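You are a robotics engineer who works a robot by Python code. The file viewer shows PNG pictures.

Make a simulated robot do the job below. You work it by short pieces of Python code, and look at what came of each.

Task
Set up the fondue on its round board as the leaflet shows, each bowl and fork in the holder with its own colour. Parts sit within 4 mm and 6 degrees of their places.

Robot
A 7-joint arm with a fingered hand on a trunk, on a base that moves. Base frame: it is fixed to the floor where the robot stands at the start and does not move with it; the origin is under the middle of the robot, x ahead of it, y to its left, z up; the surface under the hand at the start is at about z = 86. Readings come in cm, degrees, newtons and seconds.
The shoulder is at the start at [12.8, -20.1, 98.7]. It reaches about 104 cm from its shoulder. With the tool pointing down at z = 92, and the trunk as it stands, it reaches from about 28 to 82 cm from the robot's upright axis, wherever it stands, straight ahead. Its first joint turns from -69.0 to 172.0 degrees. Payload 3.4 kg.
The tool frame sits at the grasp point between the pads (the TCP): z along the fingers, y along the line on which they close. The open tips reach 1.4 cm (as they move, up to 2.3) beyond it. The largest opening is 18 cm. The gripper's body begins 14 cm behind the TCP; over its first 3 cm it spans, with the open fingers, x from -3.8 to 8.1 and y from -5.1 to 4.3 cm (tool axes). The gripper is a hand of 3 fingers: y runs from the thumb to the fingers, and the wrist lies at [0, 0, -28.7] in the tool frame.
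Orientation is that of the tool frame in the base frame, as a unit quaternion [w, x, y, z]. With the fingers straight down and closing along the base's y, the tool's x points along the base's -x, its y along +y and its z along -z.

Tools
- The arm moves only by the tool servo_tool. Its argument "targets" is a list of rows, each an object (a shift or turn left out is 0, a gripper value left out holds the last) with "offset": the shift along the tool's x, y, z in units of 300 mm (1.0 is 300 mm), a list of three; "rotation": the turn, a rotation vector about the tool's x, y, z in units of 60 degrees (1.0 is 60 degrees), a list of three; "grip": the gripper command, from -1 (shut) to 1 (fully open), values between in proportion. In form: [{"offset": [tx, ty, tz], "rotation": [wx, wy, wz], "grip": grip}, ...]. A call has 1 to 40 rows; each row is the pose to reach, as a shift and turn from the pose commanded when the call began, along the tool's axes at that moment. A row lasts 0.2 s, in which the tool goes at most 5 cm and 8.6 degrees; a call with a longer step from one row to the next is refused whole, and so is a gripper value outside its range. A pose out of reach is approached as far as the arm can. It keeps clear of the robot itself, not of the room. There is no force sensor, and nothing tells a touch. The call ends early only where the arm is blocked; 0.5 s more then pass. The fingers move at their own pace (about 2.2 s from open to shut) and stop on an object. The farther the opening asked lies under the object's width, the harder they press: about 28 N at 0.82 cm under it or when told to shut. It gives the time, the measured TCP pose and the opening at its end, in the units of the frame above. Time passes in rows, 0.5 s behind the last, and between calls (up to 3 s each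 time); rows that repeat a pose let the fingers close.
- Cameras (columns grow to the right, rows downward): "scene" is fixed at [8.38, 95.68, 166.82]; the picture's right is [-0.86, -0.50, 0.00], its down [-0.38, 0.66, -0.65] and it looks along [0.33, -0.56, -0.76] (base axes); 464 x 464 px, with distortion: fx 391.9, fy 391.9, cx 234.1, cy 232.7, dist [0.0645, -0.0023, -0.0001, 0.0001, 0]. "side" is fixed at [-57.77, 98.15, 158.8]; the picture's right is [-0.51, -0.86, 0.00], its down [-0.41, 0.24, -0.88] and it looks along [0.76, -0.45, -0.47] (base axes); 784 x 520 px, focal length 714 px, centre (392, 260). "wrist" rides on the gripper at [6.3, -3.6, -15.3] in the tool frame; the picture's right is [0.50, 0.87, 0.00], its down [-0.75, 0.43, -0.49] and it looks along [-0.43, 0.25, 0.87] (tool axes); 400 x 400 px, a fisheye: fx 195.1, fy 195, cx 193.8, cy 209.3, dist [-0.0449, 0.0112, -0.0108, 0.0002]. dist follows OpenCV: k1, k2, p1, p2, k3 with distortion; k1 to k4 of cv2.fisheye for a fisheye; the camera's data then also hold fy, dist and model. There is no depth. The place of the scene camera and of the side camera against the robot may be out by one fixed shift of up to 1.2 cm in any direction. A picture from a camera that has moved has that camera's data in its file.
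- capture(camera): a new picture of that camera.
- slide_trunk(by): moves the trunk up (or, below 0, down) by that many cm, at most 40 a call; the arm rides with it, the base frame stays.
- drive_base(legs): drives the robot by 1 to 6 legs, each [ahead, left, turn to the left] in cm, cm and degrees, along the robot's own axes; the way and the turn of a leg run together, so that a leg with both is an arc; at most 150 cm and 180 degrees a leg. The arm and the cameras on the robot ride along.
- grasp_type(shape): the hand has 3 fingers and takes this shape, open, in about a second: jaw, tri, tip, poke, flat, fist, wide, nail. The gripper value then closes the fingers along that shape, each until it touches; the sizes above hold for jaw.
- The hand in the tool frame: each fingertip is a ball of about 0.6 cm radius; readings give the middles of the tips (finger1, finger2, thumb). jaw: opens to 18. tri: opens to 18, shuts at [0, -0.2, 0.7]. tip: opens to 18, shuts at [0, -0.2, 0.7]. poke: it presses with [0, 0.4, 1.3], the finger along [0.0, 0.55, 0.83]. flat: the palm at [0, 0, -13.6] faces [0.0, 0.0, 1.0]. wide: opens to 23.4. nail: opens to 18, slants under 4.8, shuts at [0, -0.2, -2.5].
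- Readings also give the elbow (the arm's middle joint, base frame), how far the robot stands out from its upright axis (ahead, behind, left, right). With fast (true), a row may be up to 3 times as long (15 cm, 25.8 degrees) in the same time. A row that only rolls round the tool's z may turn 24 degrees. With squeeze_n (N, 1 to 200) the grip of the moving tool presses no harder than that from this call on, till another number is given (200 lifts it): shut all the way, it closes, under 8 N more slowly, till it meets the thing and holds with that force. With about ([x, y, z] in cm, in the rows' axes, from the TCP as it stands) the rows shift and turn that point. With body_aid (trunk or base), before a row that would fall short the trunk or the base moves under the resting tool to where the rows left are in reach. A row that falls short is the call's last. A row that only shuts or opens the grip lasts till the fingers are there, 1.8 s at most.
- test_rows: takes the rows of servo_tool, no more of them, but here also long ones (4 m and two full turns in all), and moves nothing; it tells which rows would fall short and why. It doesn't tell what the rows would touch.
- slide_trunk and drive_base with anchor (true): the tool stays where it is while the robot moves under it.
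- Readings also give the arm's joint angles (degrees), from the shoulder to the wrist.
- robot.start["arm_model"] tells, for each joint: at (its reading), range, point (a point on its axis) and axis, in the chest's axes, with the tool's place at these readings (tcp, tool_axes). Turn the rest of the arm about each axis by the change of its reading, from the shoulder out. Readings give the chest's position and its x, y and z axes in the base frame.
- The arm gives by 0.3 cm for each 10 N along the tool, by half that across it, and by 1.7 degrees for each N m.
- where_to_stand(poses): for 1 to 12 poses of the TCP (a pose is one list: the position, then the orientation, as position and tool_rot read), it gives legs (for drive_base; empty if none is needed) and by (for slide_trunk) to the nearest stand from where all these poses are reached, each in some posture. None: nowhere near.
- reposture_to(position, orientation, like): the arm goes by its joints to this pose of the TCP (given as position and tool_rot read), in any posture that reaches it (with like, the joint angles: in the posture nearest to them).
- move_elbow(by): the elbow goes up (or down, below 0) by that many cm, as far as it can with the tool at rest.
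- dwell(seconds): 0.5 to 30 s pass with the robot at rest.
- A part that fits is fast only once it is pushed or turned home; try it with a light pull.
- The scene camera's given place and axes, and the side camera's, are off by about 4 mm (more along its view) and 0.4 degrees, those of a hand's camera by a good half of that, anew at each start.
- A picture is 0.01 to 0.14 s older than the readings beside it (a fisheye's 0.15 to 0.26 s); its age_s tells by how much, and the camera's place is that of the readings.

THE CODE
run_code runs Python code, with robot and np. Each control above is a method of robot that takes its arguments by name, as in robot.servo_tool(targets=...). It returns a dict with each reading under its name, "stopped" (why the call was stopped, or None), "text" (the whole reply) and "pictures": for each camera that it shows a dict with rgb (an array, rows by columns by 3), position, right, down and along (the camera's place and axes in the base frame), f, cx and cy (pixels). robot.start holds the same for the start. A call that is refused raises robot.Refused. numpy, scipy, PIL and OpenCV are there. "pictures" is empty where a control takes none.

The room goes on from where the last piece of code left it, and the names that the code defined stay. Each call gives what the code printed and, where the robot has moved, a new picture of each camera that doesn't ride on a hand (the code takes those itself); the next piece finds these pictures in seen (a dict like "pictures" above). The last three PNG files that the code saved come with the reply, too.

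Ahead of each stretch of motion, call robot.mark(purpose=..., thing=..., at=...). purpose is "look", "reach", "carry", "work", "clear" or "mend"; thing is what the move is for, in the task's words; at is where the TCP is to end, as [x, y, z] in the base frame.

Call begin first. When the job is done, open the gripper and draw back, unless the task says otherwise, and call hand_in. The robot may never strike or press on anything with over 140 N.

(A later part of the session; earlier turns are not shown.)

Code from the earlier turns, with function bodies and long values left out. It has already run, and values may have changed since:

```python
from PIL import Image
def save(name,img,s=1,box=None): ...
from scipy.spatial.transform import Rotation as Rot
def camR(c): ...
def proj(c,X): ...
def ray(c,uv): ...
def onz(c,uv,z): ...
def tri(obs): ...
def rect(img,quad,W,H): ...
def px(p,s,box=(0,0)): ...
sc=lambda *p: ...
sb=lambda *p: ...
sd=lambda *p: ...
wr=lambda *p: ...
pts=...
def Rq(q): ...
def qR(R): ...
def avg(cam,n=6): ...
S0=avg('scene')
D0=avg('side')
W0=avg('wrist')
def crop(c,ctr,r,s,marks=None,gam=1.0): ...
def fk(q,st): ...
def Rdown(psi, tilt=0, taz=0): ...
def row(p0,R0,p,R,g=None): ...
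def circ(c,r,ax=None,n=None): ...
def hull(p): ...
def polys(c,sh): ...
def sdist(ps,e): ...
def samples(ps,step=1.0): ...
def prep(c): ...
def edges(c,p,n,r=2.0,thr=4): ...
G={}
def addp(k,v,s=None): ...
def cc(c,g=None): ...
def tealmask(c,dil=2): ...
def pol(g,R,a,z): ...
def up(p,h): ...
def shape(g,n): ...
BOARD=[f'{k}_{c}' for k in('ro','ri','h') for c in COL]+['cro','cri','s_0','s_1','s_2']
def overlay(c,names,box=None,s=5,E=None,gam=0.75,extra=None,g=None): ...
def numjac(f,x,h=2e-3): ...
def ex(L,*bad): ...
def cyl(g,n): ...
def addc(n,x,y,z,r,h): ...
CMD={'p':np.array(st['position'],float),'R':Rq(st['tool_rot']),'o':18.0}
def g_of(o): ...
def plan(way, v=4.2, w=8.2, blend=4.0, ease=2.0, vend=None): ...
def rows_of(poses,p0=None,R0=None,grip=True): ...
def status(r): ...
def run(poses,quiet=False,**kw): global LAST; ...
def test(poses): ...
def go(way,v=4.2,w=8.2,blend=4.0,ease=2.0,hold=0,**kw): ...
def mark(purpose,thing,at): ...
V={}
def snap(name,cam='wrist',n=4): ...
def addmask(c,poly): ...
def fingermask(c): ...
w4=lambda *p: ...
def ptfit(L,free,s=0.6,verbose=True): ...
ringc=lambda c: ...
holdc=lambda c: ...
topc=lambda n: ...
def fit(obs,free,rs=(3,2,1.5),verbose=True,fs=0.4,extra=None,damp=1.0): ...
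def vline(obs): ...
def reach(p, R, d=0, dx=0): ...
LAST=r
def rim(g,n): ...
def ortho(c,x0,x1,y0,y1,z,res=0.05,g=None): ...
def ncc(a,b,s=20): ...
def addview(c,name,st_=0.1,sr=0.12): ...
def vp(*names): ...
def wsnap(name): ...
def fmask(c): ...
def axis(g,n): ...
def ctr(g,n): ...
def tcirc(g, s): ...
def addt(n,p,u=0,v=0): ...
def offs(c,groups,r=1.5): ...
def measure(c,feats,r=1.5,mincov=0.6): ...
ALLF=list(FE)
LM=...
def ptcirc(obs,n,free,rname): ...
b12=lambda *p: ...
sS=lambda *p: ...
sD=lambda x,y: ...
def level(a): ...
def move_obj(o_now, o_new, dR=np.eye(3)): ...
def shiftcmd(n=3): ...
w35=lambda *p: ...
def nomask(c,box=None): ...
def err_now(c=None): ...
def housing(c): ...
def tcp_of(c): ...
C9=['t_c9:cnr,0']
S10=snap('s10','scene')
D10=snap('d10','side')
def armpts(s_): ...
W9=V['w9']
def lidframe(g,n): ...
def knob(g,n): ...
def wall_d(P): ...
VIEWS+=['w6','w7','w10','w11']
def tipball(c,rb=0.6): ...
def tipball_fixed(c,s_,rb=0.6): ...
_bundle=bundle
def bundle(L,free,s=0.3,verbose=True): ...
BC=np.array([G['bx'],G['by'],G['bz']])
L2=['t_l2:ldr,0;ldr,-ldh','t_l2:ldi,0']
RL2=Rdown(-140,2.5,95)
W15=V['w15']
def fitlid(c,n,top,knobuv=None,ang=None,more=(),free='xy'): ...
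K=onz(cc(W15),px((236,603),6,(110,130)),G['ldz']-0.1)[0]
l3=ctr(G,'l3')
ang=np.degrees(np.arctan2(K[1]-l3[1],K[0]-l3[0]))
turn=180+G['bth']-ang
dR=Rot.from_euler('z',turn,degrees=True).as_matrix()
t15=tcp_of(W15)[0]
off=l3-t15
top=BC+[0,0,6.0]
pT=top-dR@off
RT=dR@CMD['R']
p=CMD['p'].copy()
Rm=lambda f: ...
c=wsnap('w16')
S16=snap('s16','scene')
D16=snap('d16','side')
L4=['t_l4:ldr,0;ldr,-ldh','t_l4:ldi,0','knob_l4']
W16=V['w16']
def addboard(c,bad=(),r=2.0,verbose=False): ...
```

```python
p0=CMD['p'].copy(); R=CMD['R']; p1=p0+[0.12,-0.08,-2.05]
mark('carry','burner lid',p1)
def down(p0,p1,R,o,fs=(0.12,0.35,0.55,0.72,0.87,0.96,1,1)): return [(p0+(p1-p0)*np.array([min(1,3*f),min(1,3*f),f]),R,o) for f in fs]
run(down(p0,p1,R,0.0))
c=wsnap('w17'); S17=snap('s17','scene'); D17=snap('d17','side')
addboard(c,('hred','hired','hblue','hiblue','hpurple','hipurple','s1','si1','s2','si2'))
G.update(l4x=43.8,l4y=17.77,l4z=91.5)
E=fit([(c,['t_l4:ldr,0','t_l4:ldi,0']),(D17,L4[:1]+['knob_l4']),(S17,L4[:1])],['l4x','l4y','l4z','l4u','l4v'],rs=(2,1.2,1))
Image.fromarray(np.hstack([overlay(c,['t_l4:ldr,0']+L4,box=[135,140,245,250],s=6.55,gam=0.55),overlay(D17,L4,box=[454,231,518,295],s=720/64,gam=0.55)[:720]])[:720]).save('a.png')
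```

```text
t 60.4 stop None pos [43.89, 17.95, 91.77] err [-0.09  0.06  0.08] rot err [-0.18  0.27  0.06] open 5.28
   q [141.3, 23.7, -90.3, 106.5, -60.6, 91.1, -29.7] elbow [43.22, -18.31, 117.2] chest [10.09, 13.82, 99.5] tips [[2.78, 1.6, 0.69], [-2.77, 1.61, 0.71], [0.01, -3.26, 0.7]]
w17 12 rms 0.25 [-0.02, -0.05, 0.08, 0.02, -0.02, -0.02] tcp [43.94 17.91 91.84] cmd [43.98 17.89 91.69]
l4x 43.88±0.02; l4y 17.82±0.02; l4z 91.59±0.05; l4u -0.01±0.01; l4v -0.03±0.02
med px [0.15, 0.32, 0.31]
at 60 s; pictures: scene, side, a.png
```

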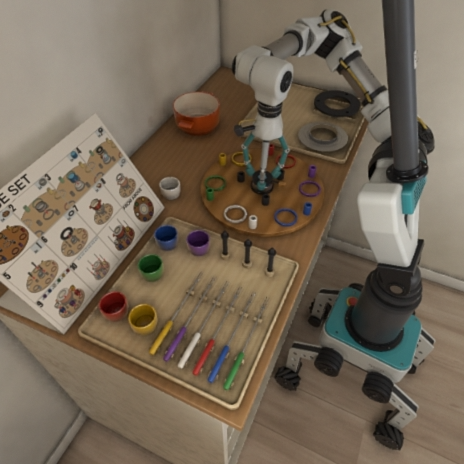

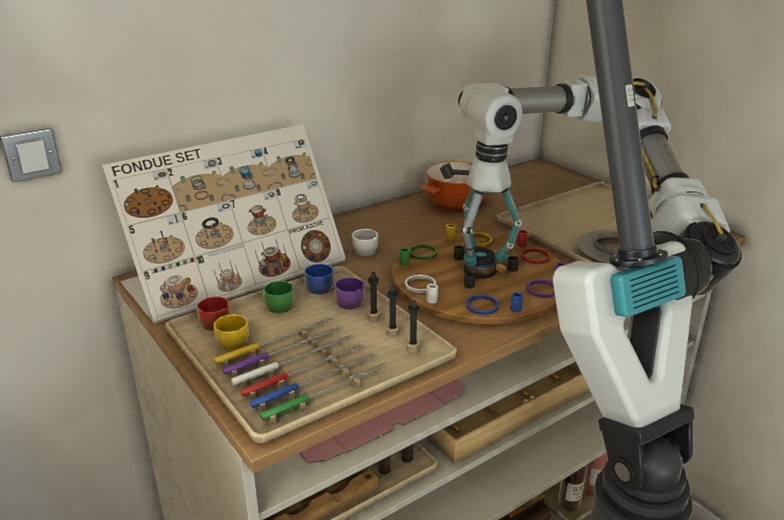

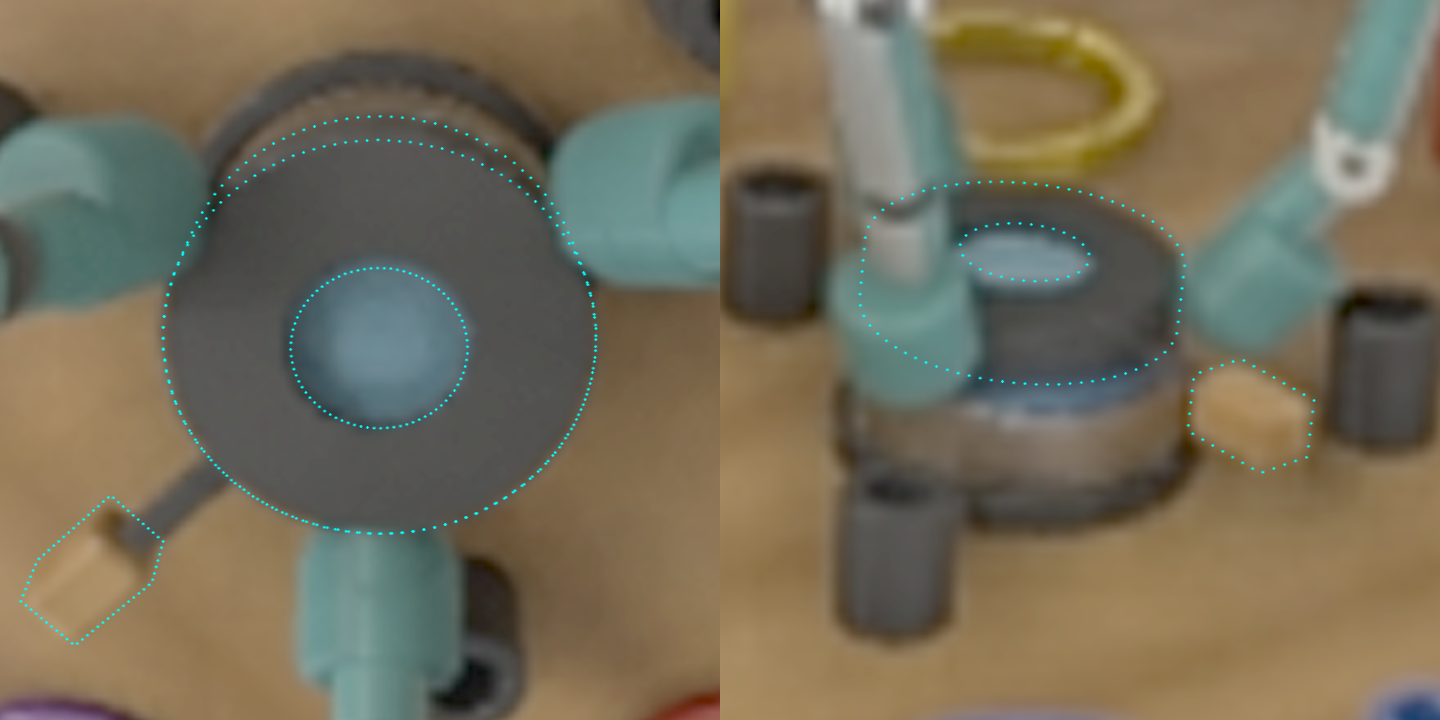

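```python
W17=V['w17']
for i,k in enumerate(('leg1','leg2','leg3')):
    X,e=tri([(cc(c),uv) for c,uv in zip((S0,D0,W0),pts[k])]); print(X,e); addt(f'g{i}',X)
for k,v in dict(gr=0.55,gcr=0.95,gc0=1.25,gc1=1.65,gpr=0.38,gL=8.0,gsr=1.05,gs0=7.9,gs1=9.3).items(): addp(k,v)
def LEG(n): return [f't_{n}:gr,-gc1;gr,-gL',f't_{n}:gcr,-gc0;gcr,-gc1',f't_{n}:0.2,0;gpr,-0.3;gpr,-gc0']
def STAND(n): return [f't_{n}:gsr,-gs0;gsr,-gs1']
AL=sum([LEG(f'g{i}')+STAND(f'g{i}') for i in range(3)],[])
Image.fromarray(overlay(D17,AL,s=13)).save('a.png'); Image.fromarray(np.hstack([overlay(S17,AL,box=[215,222,285,285],s=11),overlay(W0,AL,box=[190,190,253,265],s=693/75)[:693]])).save('b.png')
Image.fromarray(crop(D17,[393,310],45,13,None,0.55)).save('c.png')
```

```text
[40.33951942 44.58564334 96.24735822] [array([0.1, 0.6]), array([ 0.4, -0.1]), array([-0.3,  0.5])]
[34.4122243  44.07141488 96.29833968] [array([-0.1,  0.1]), array([0.4, 0.2]), array([0.1, 0.3])]
[28.42396587 43.46875776 96.13226038] [array([-0.1,  0.3]), array([0.7, 0.1]), array([0. , 0.5])]
at 60 s; pictures: a.png, b.png, c.png
```

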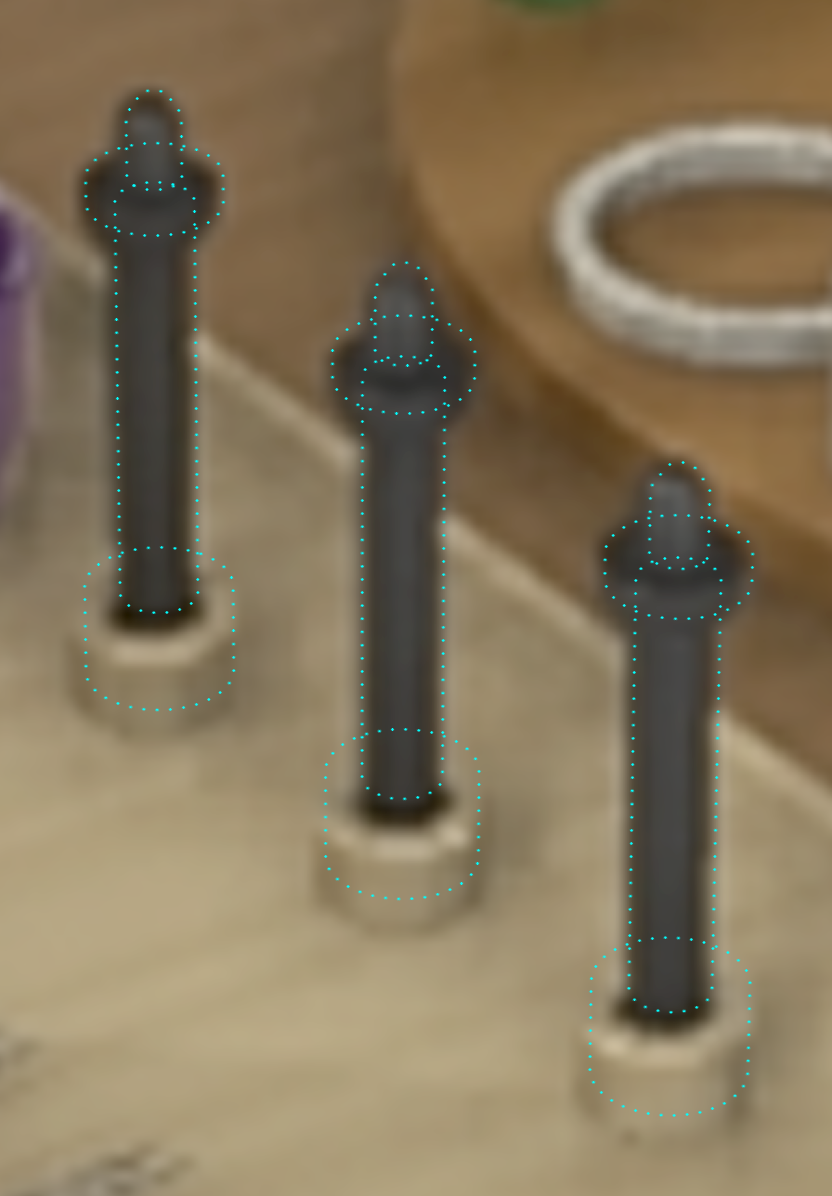

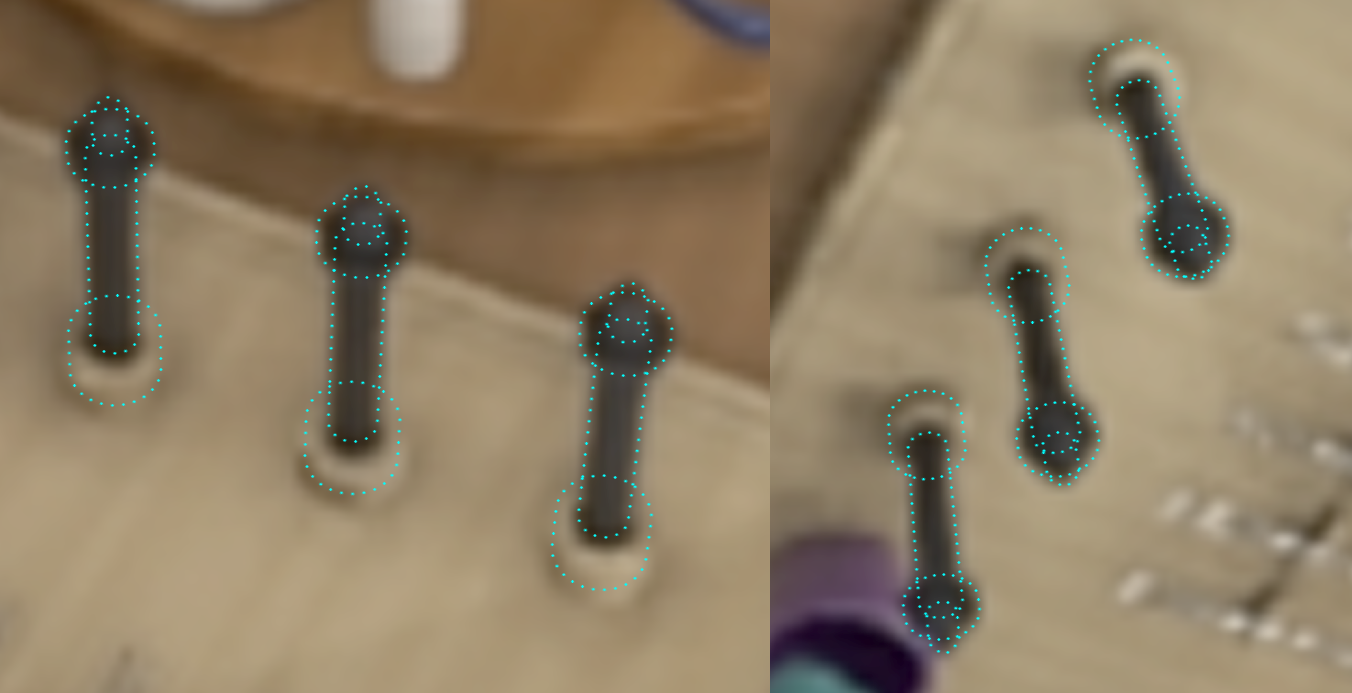

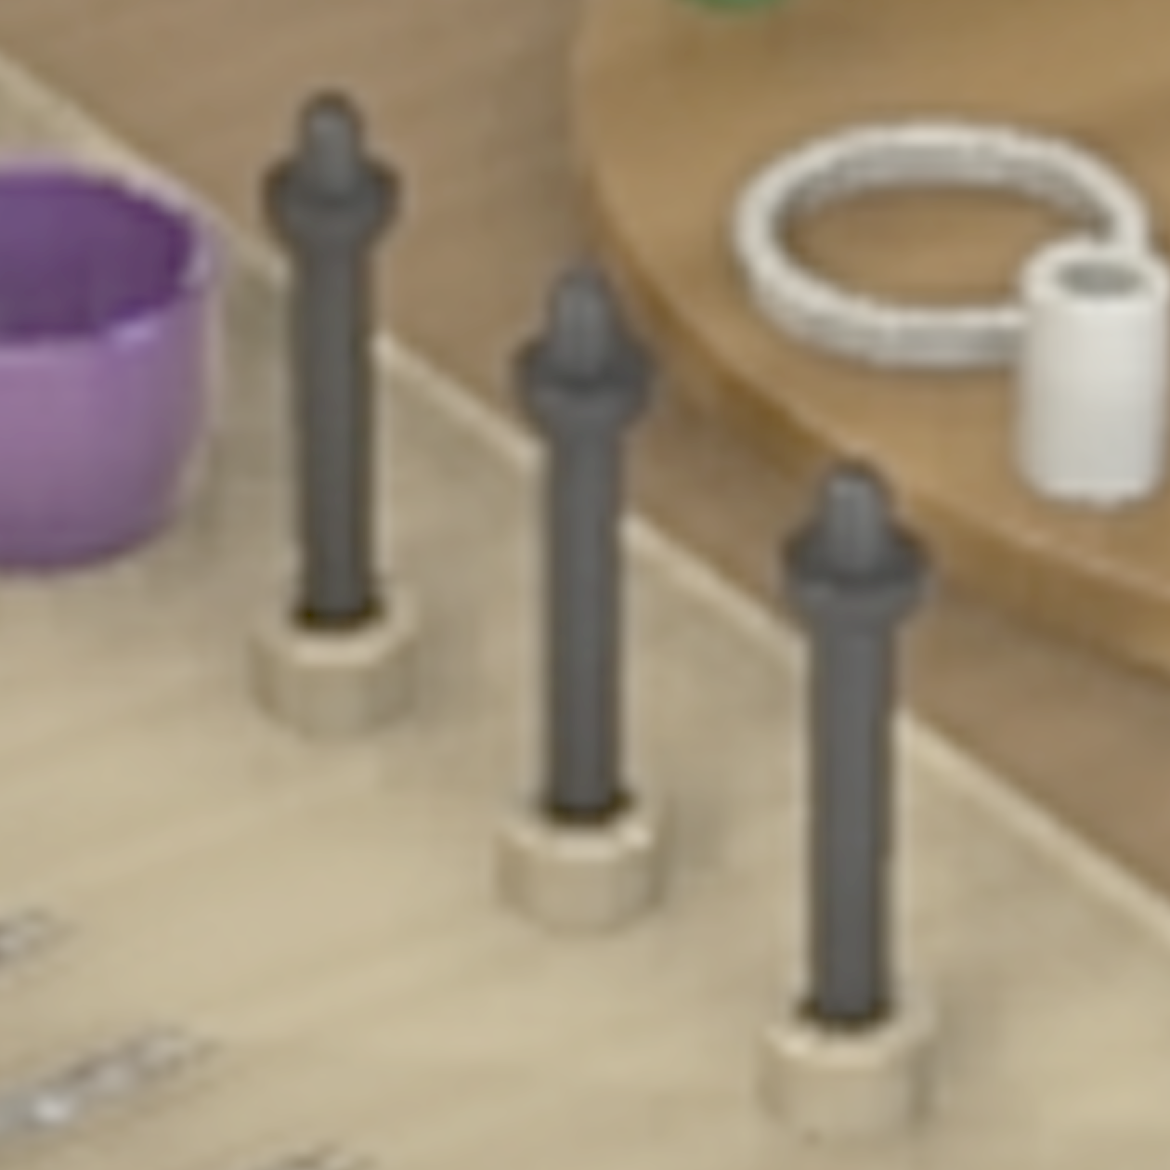

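```python
G.update(gL=8.35,gs0=8.45,gs1=9.6,gsr=1.12,gc0=1.3,gc1=1.85)
E=fit([(D17,AL),(S17,AL),(W0,AL)],[f'g{i}{k}' for i in range(3) for k in 'xyz']+['gr','gcr','gc0','gc1','gpr'],rs=(1.2,1))
p=CMD['p'].copy(); R=CMD['R']
mark('clear','burner lid',p+[0,0,6])
run([(p,R,7.2)],quiet=True)
g0=ctr(G,'g0'); RG=Rdown(5)
mark('reach','leg',[g0[0],g0[1],92.2])
go([(p+[0,0,6],None,7.2),([g0[0]+0.3,g0[1]-3,101.5],RG,4.2),([g0[0],g0[1],99.5],RG,4.2)],blend=3)
c=wsnap('w18'); S18=snap('s18','scene'); D18=snap('d18','side')
Image.fromarray(overlay(c,AL+BOARD+L4,box=[0,0,400,380],s=3.5)).save('a.png')
Image.fromarray(np.hstack([overlay(S18,L4,box=[242,156,292,206],s=14.4),overlay(D18,L4,box=[454,231,518,295],s=720/64)])).save('b.png')
```

```text
g0x 40.41±0.03; g0y 44.61±0.02; g0z 96.08±0.05; g1x 34.40±0.03; g1y 44.09±0.02; g1z 96.07±0.05; g2x 28.41±0.03; g2y 43.53±0.02; g2z 96.10±0.05; gr 0.57±0.01; gcr 0.92±0.02; gc0 1.08±0.06; gc1 1.74±0.06; gpr 0.48±0.03
med px [0.27, 0.24, 0.3]
t 65.1 stop None pos [40.35, 44.57, 99.46] err [-0.06 -0.04 -0.04] rot err [-0.24  0.22  0.16] open 4.03
   q [152.9, -18.9, -91.7, 59.1, -48.5, 97.1, -15.1] elbow [38.2, 9.66, 121.83] chest [10.04, 13.93, 99.26] tips [[2.37, 1.33, 0.82], [-2.36, 1.45, 0.71], [0.02, -2.79, 0.79]]
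at 65 s; pictures: scene, side, a.png, b.png
```

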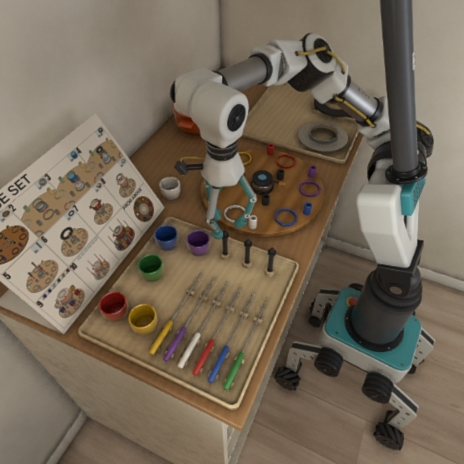

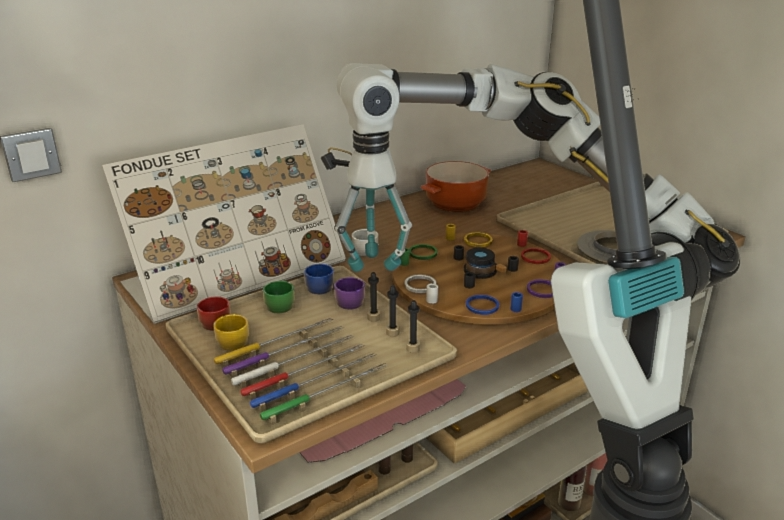

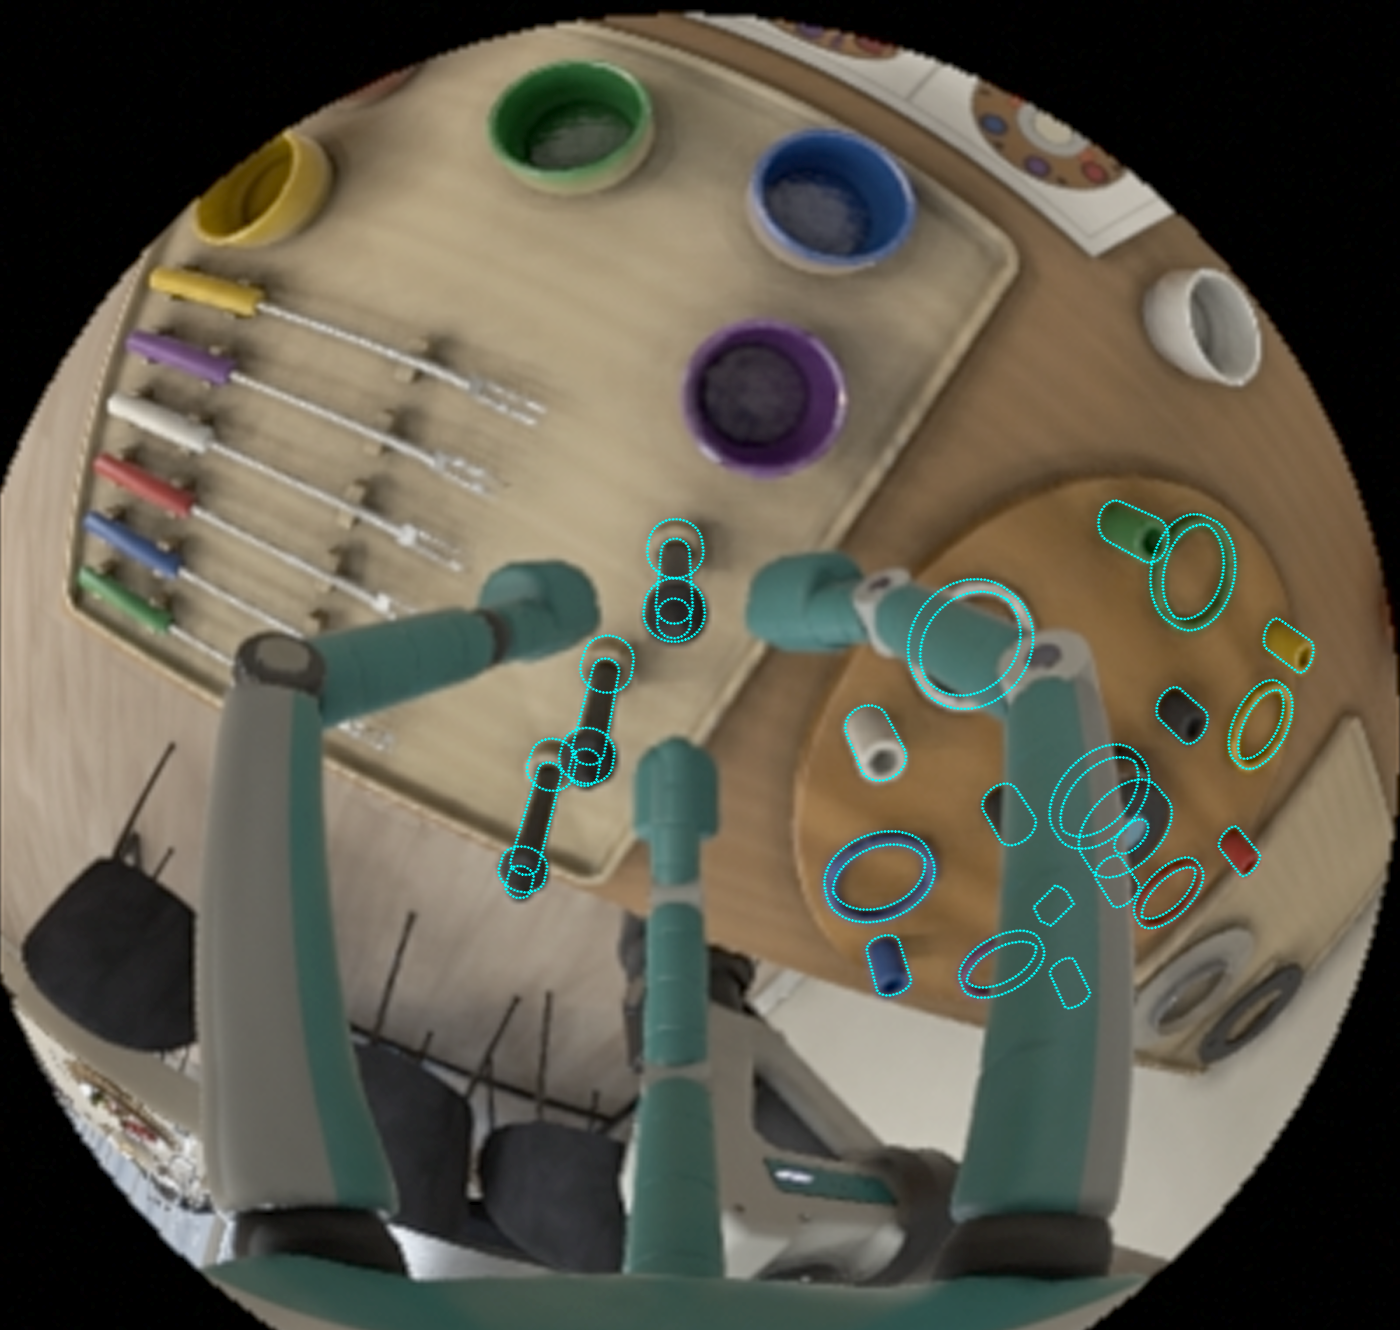

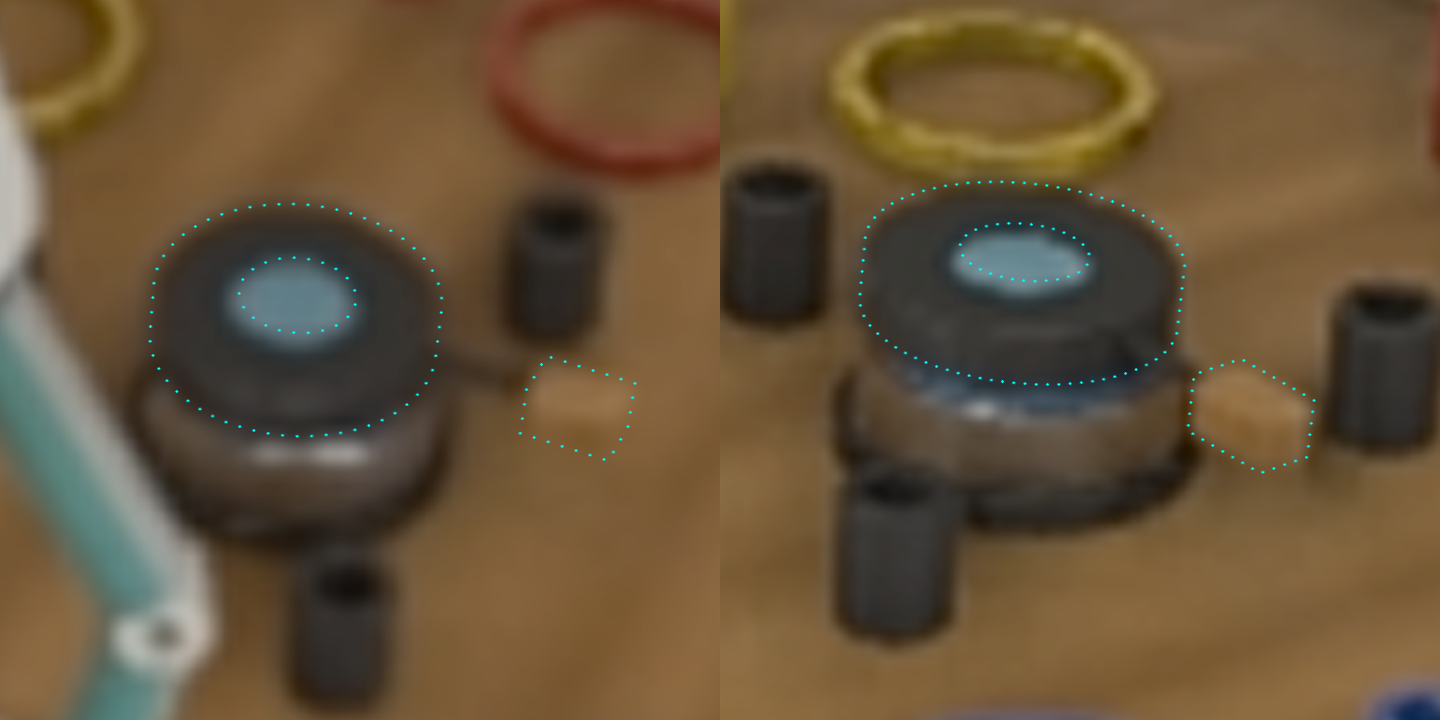

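```python
W18=V['w18']
addboard(W18,[f for f in ALLF if f not in('rgreen','hgreen','ryellow','hyellow','hiyellow','s0','hred','hwhite','hiwhite','rblue','hblue','hiblue')])
LEGS=sum([LEG(f'g{i}') for i in range(3)],[])
E=fit([(D17,LEGS),(S17,LEGS),(W0,LEGS),(W18,LEGS)],[f'g{i}{k}' for i in range(3) for k in 'xyz']+['gr','gcr','gc0','gc1','gpr'],rs=(1.2,1))
e=tcp_of(W18)[0]-CMD['p']; print(e)
def grab_leg(n,e):
    g=ctr(G,n); p1=np.array([g[0],g[1],92.1])-e; p0=CMD['p'].copy()
    mark('reach','leg',p1)
    ps=down(p0,p1,CMD['R'],4.0,(0.08,0.3,0.55,0.78,0.93,1)); ps+=[(p1,CMD['R'],2.6),(p1,CMD['R'],0.0)]
    assert test(ps); run(ps,squeeze_n=7.5)
grab_leg('g0',e)
c=wsnap('w19')
Image.fromarray(overlay(c,LEG('g0')+STAND('g0'),box=[150,140,240,240],s=9,gam=0.6)).save('a.png')
```

```text
w18 12 rms 0.29 [0.04, 0.04, -0.01, -0.02, -0.02, 0.03] tcp [40.45 44.6  99.39] cmd [40.41 44.61 99.5 ]
g0x 40.42±0.02; g0y 44.59±0.02; g0z 96.18±0.05; g1x 34.42±0.02; g1y 44.05±0.01; g1z 96.13±0.04; g2x 28.43±0.02; g2y 43.52±0.01; g2z 96.10±0.04; gr 0.57±0.01; gcr 0.94±0.01; gc0 1.15±0.05; gc1 1.72±0.05; gpr 0.49±0.02
med px [0.24, 0.22, 0.28, 0.28]
[ 0.04459345 -0.00949674 -0.10610686]
t 68.8 stop None pos [40.45, 44.6, 92.18] err [ 0.08 -0.   -0.03] rot err [-0.35  0.21  0.16] open 0.99
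   q [147.6, -17.9, -95.2, 67.9, -51.7, 88.9, -11.3] elbow [40.19, 8.75, 119.71] chest [10.1, 13.9, 99.66] tips [[0.86, 0.39, 0.71], [-0.99, 0.62, 0.65], [-0.01, -0.82, 0.58]]
at 69 s; pictures: scene, side, a.png
```

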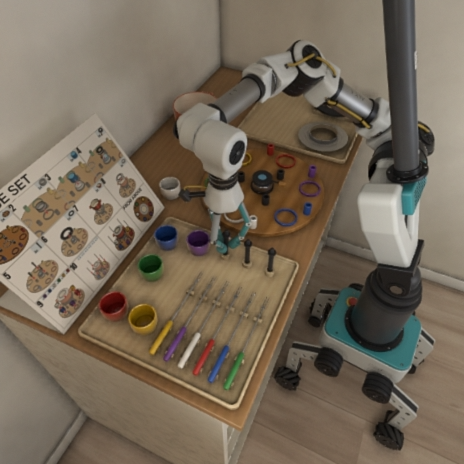

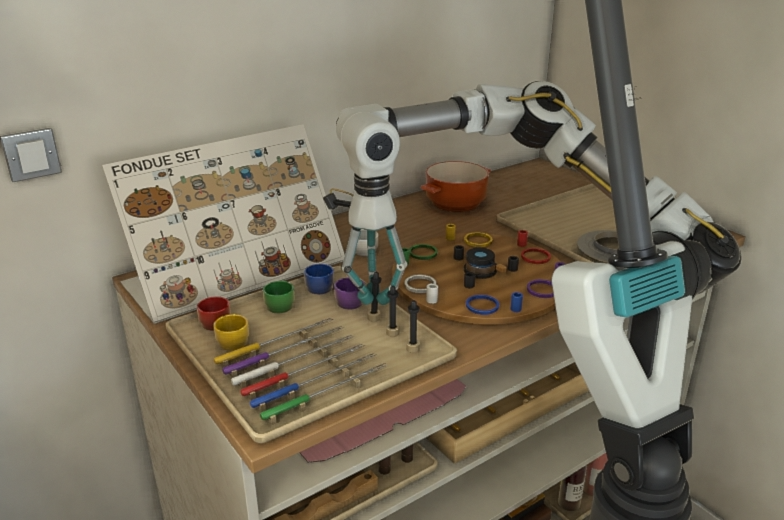

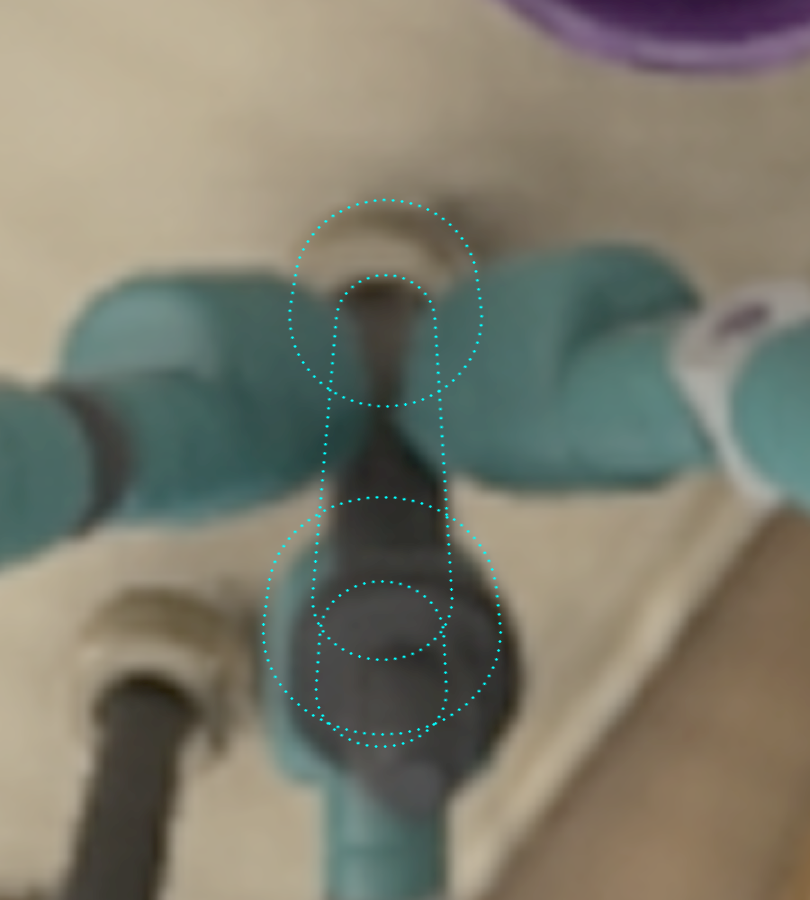

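```python
def sock(i): return pol(G,G['R3'],120*i,G['bz']+G['sh'])
def carry_leg(i):
    p=CMD['p'].copy(); s=sock(i)
    mark('carry','leg',[s[0],s[1],93.1])
    go([(p+[0,0,7.3],None,None),([s[0],s[1],99.6],None,None),([s[0],s[1],96.7],None,None)],blend=2.5)
carry_leg(0)
c=wsnap('w20'); S20=snap('s20','scene'); D20=snap('d20','side')
addt('h0',np.array(LAST['position'])+[0,0,4.0]); addp('gT',9.55)
def HLEG(n): return [f't_{n}:gr,-5.6;gr,-gT',f't_{n}:gcr,-gc0;gcr,-gc1',f't_{n}:0.2,0;gpr,-0.3;gpr,-gc0']
Image.fromarray(overlay(c,HLEG('h0')+BOARD,box=[0,0,400,380],s=3.5)).save('a.png')
Image.fromarray(np.hstack([crop(c,[194,188],45,10,None,0.5),crop(D20,proj(cc(D20),sock(0)+[0,0,4.5])[0],36,12.5,None,0.5)])).save('b.png')
```

```text
t 72.3 stop None pos [50.4, 18.17, 96.59] err [-0.17 -0.25 -0.11] rot err [-0.01  0.23  0.16] open 0.87
   q [145.3, 19.8, -94.9, 90.5, -57.8, 96.8, -23.8] elbow [42.61, -15.9, 119.74] chest [9.98, 13.66, 99.74] tips [[0.76, 0.52, 0.66], [-0.99, 0.62, 0.65], [0.1, -0.96, 0.68]]
at 72 s; pictures: scene, side, a.png, b.png
```

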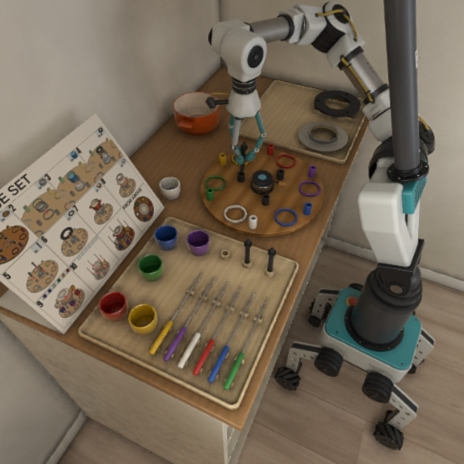

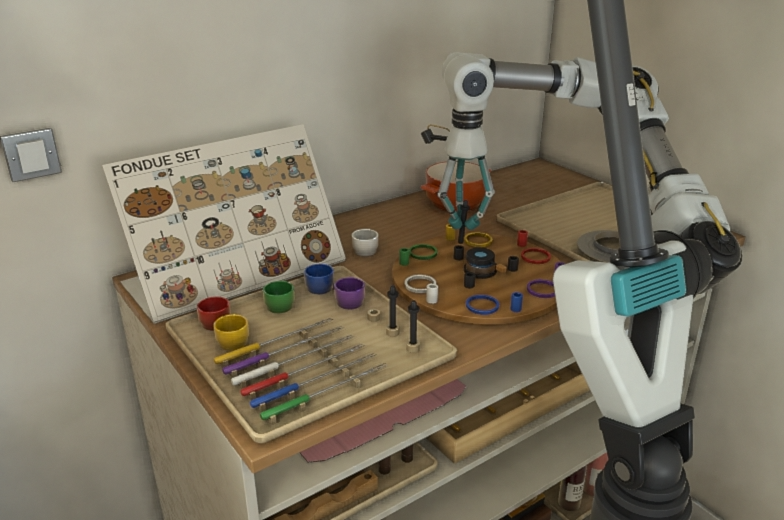

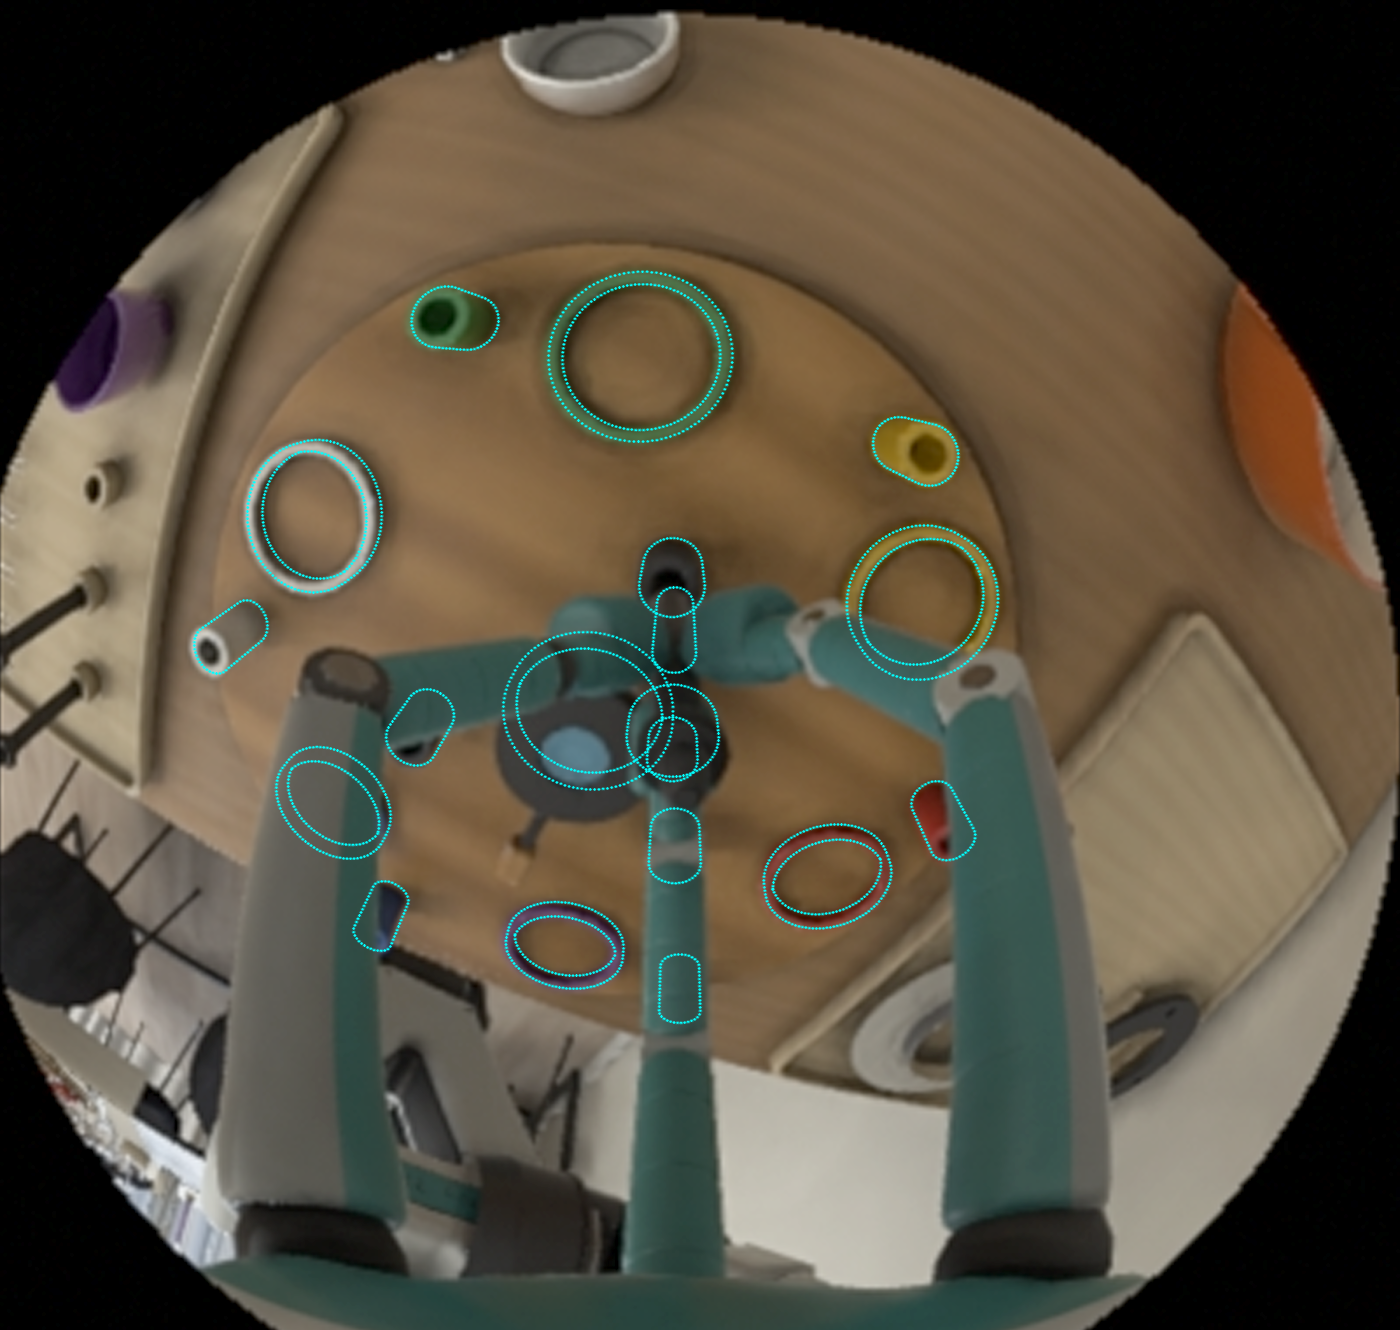

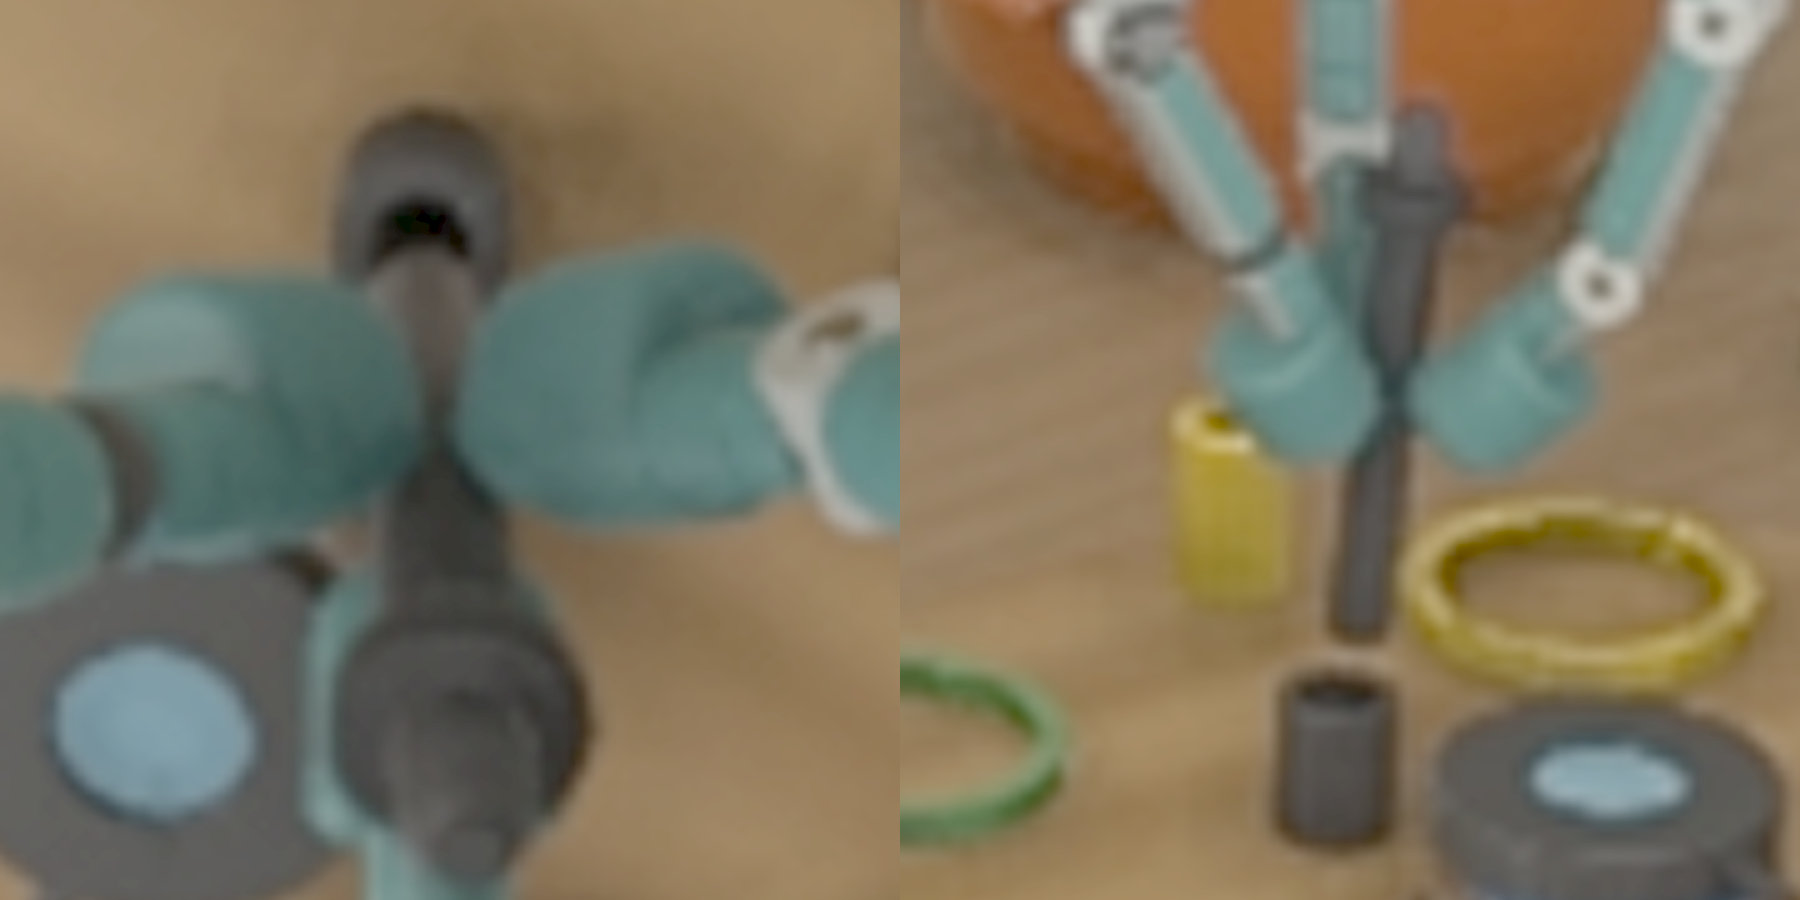

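```python
W20=V['w20']
def local(c,feats):
    m=measure(c,feats,1.5,0.5); d=np.mean([l[2]-proj(cc(c),l[1](G))[0] for l in m],0) if m else np.zeros(2)
    c2=dict(c); c2['cx']=c['cx']+d[0]; c2['cy']=c['cy']+d[1]; print('  local',c['kind'],len(m),d.round(2)); return c2
def fitleg(n,Wc,Dc,Sc,i,init=(0,0),show=True,T0=None):
    t,R=tcp_of(Wc); addt(n,t+[init[0]*4.7,init[1]*4.7,4.0 if T0 is None else T0],*init)
    HL=HLEG(n); Dl=local(Dc,[f's{i}']); Sl=local(Sc,[f's{i}'])
    tips=np.array(Wc['st']['fingertips']); zc=t[2]-0.7
    def ex_(g):
        a=axis(g,n); c0=ctr(g,n); q=c0+a*(zc-c0[2])/a[2]; return (q-t)[:2]/0.25
    E=fit([(Wc,HL[:2]),(Dl,HL),(Sl,HL)],[n+k for k in 'xyzuv'],rs=(3,2,1.2,1),extra=ex_)
    a=axis(G,n); foot=ctr(G,n)-a*G['gT']; print('foot',foot.round(2),'to socket',(sock(i)-foot).round(2),'tilt',np.degrees(np.arccos(a[2])).round(1))
    if show:
        u=proj(cc(Dl),sock(i)+[0,0,4.5])[0].astype(int); v=proj(cc(Sl),sock(i)+[0,0,4.5])[0].astype(int); NN=HL+[f'si_{i}']
        Image.fromarray(np.hstack([overlay(Wc,NN,box=[168,145,222,235],s=10,gam=0.5),overlay(Dl,NN,box=[u[0]-15,u[1]-36,u[0]+15,u[1]+36],s=12.5,gam=0.5),overlay(Sl,NN,box=[v[0]-12,v[1]-25,v[0]+12,v[1]+25],s=18,gam=0.5)])).save('a.png')
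    return foot,a
addboard(W20,[f for f in ALLF if f not in('rgreen','hgreen','higreen','ryellow','hyellow','hiyellow','rwhite','hwhite','hiwhite','rred','rpurple')])
foot,a=fitleg('h0',W20,D20,S20,0,(-0.03,-0.06))
```

```text
w20 10 rms 0.23 [0.05, -0.05, -0.11, 0.03, -0.08, -0.05] tcp [50.51 18.1  96.47] cmd [50.57 18.42 96.7 ]
  local D 1 [-0.03 -0.2 ]
  local S 1 [-0.08 -0.31]
h0x 50.27±0.03; h0y 17.64±0.03; h0z 100.68±0.05; h0u -0.01±0.01; h0v -0.06±0.01
med px [0.29, 0.25, 0.26]
foot [50.41 18.24 91.15] to socket [ 0.16  0.18 -1.09] tilt 3.7
at 72 s; pictures: a.png
```

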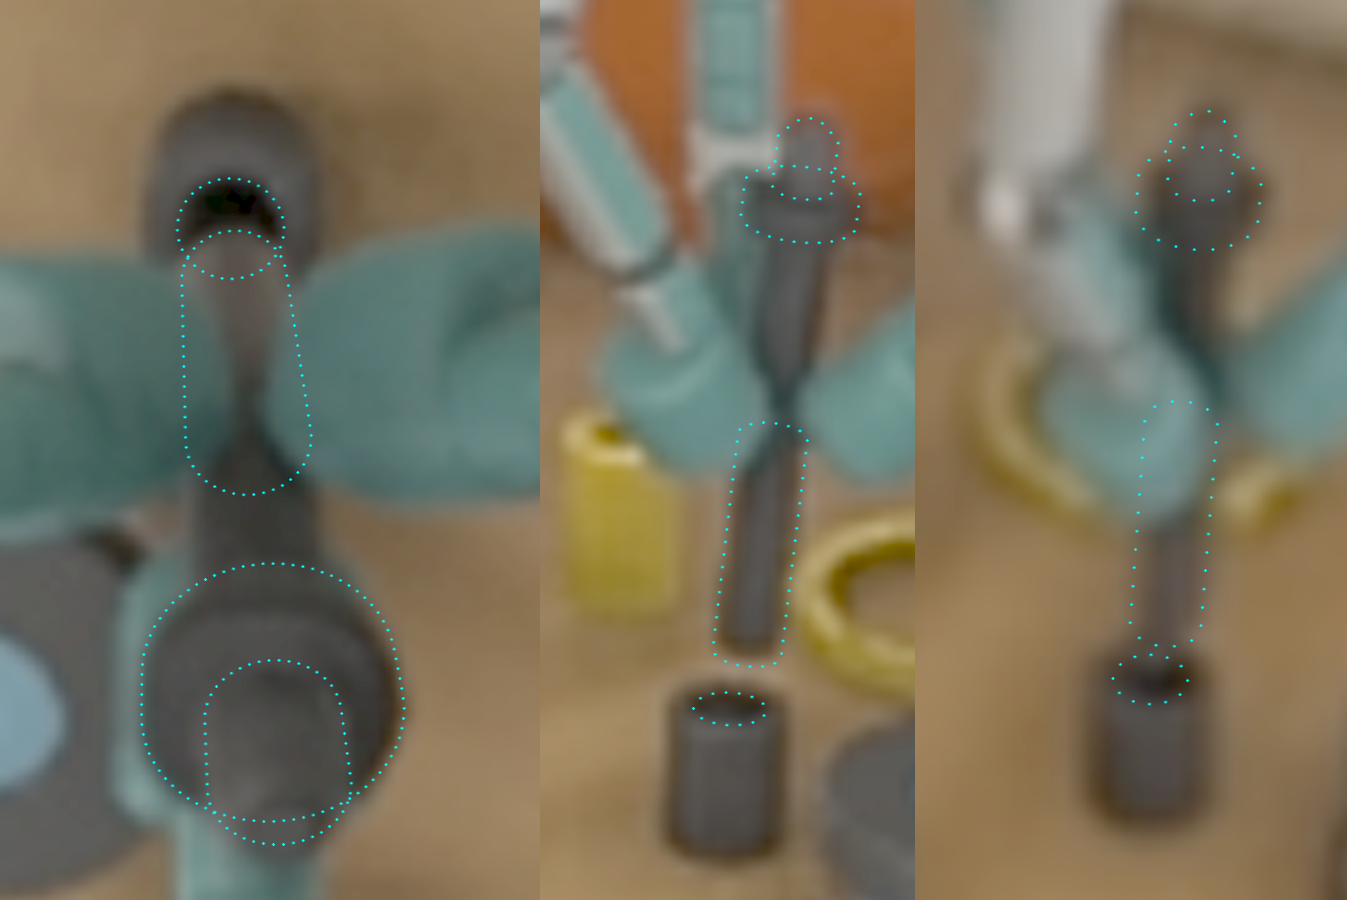

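```python
def move_obj2(Wc,o_now,o_new,dR=np.eye(3)):
    t=tcp_of(Wc)[0]; return CMD['p']+(np.array(o_new)+dR@(t-np.array(o_now))-t), dR@CMD['R']
p1,R1=move_obj2(W20,foot,sock(0)+[0,0,0.3],level(a))
go([(p1,R1,None)],v=0.6,w=2,ease=1)
c=wsnap('w21'); S21=snap('s21','scene'); D21=snap('d21','side')
addboard(c,[f for f in ALLF if f not in('rgreen','hgreen','higreen','ryellow','hyellow','hiyellow','rwhite','hwhite','hiwhite','rred','rpurple')])
foot,a=fitleg('h0',c,D21,S21,0,(0,0),T0=4.2)
```

```text
t 73.3 stop None pos [50.78, 18.75, 95.92] err [-0.03 -0.19  0.02] rot err [-0.07  0.16  0.16] open 0.79
   q [145.2, 16.0, -96.2, 87.4, -58.0, 99.0, -24.1] elbow [43.0, -13.45, 120.08] chest [9.98, 13.68, 99.74] tips [[0.76, 0.52, 0.66], [-0.99, 0.62, 0.65], [0.1, -0.96, 0.68]]
w21 10 rms 0.3 [0.05, 0.1, 0.0, -0.03, -0.03, 0.03] tcp [50.83 18.91 95.93] cmd [50.81 18.94 95.9 ]
  local D 1 [-0.03 -0.2 ]
  local S 1 [-0.05 -0.33]
h0x 50.61±0.03; h0y 18.84±0.03; h0z 100.14±0.04; h0u 0.00±0.01; h0v 0.03±0.01
med px [0.18, 0.17, 0.28]
foot [50.58 18.59 90.6 ] to socket [-0.   -0.17 -0.54] tilt 1.5
at 73 s; pictures: scene, side, a.png
```

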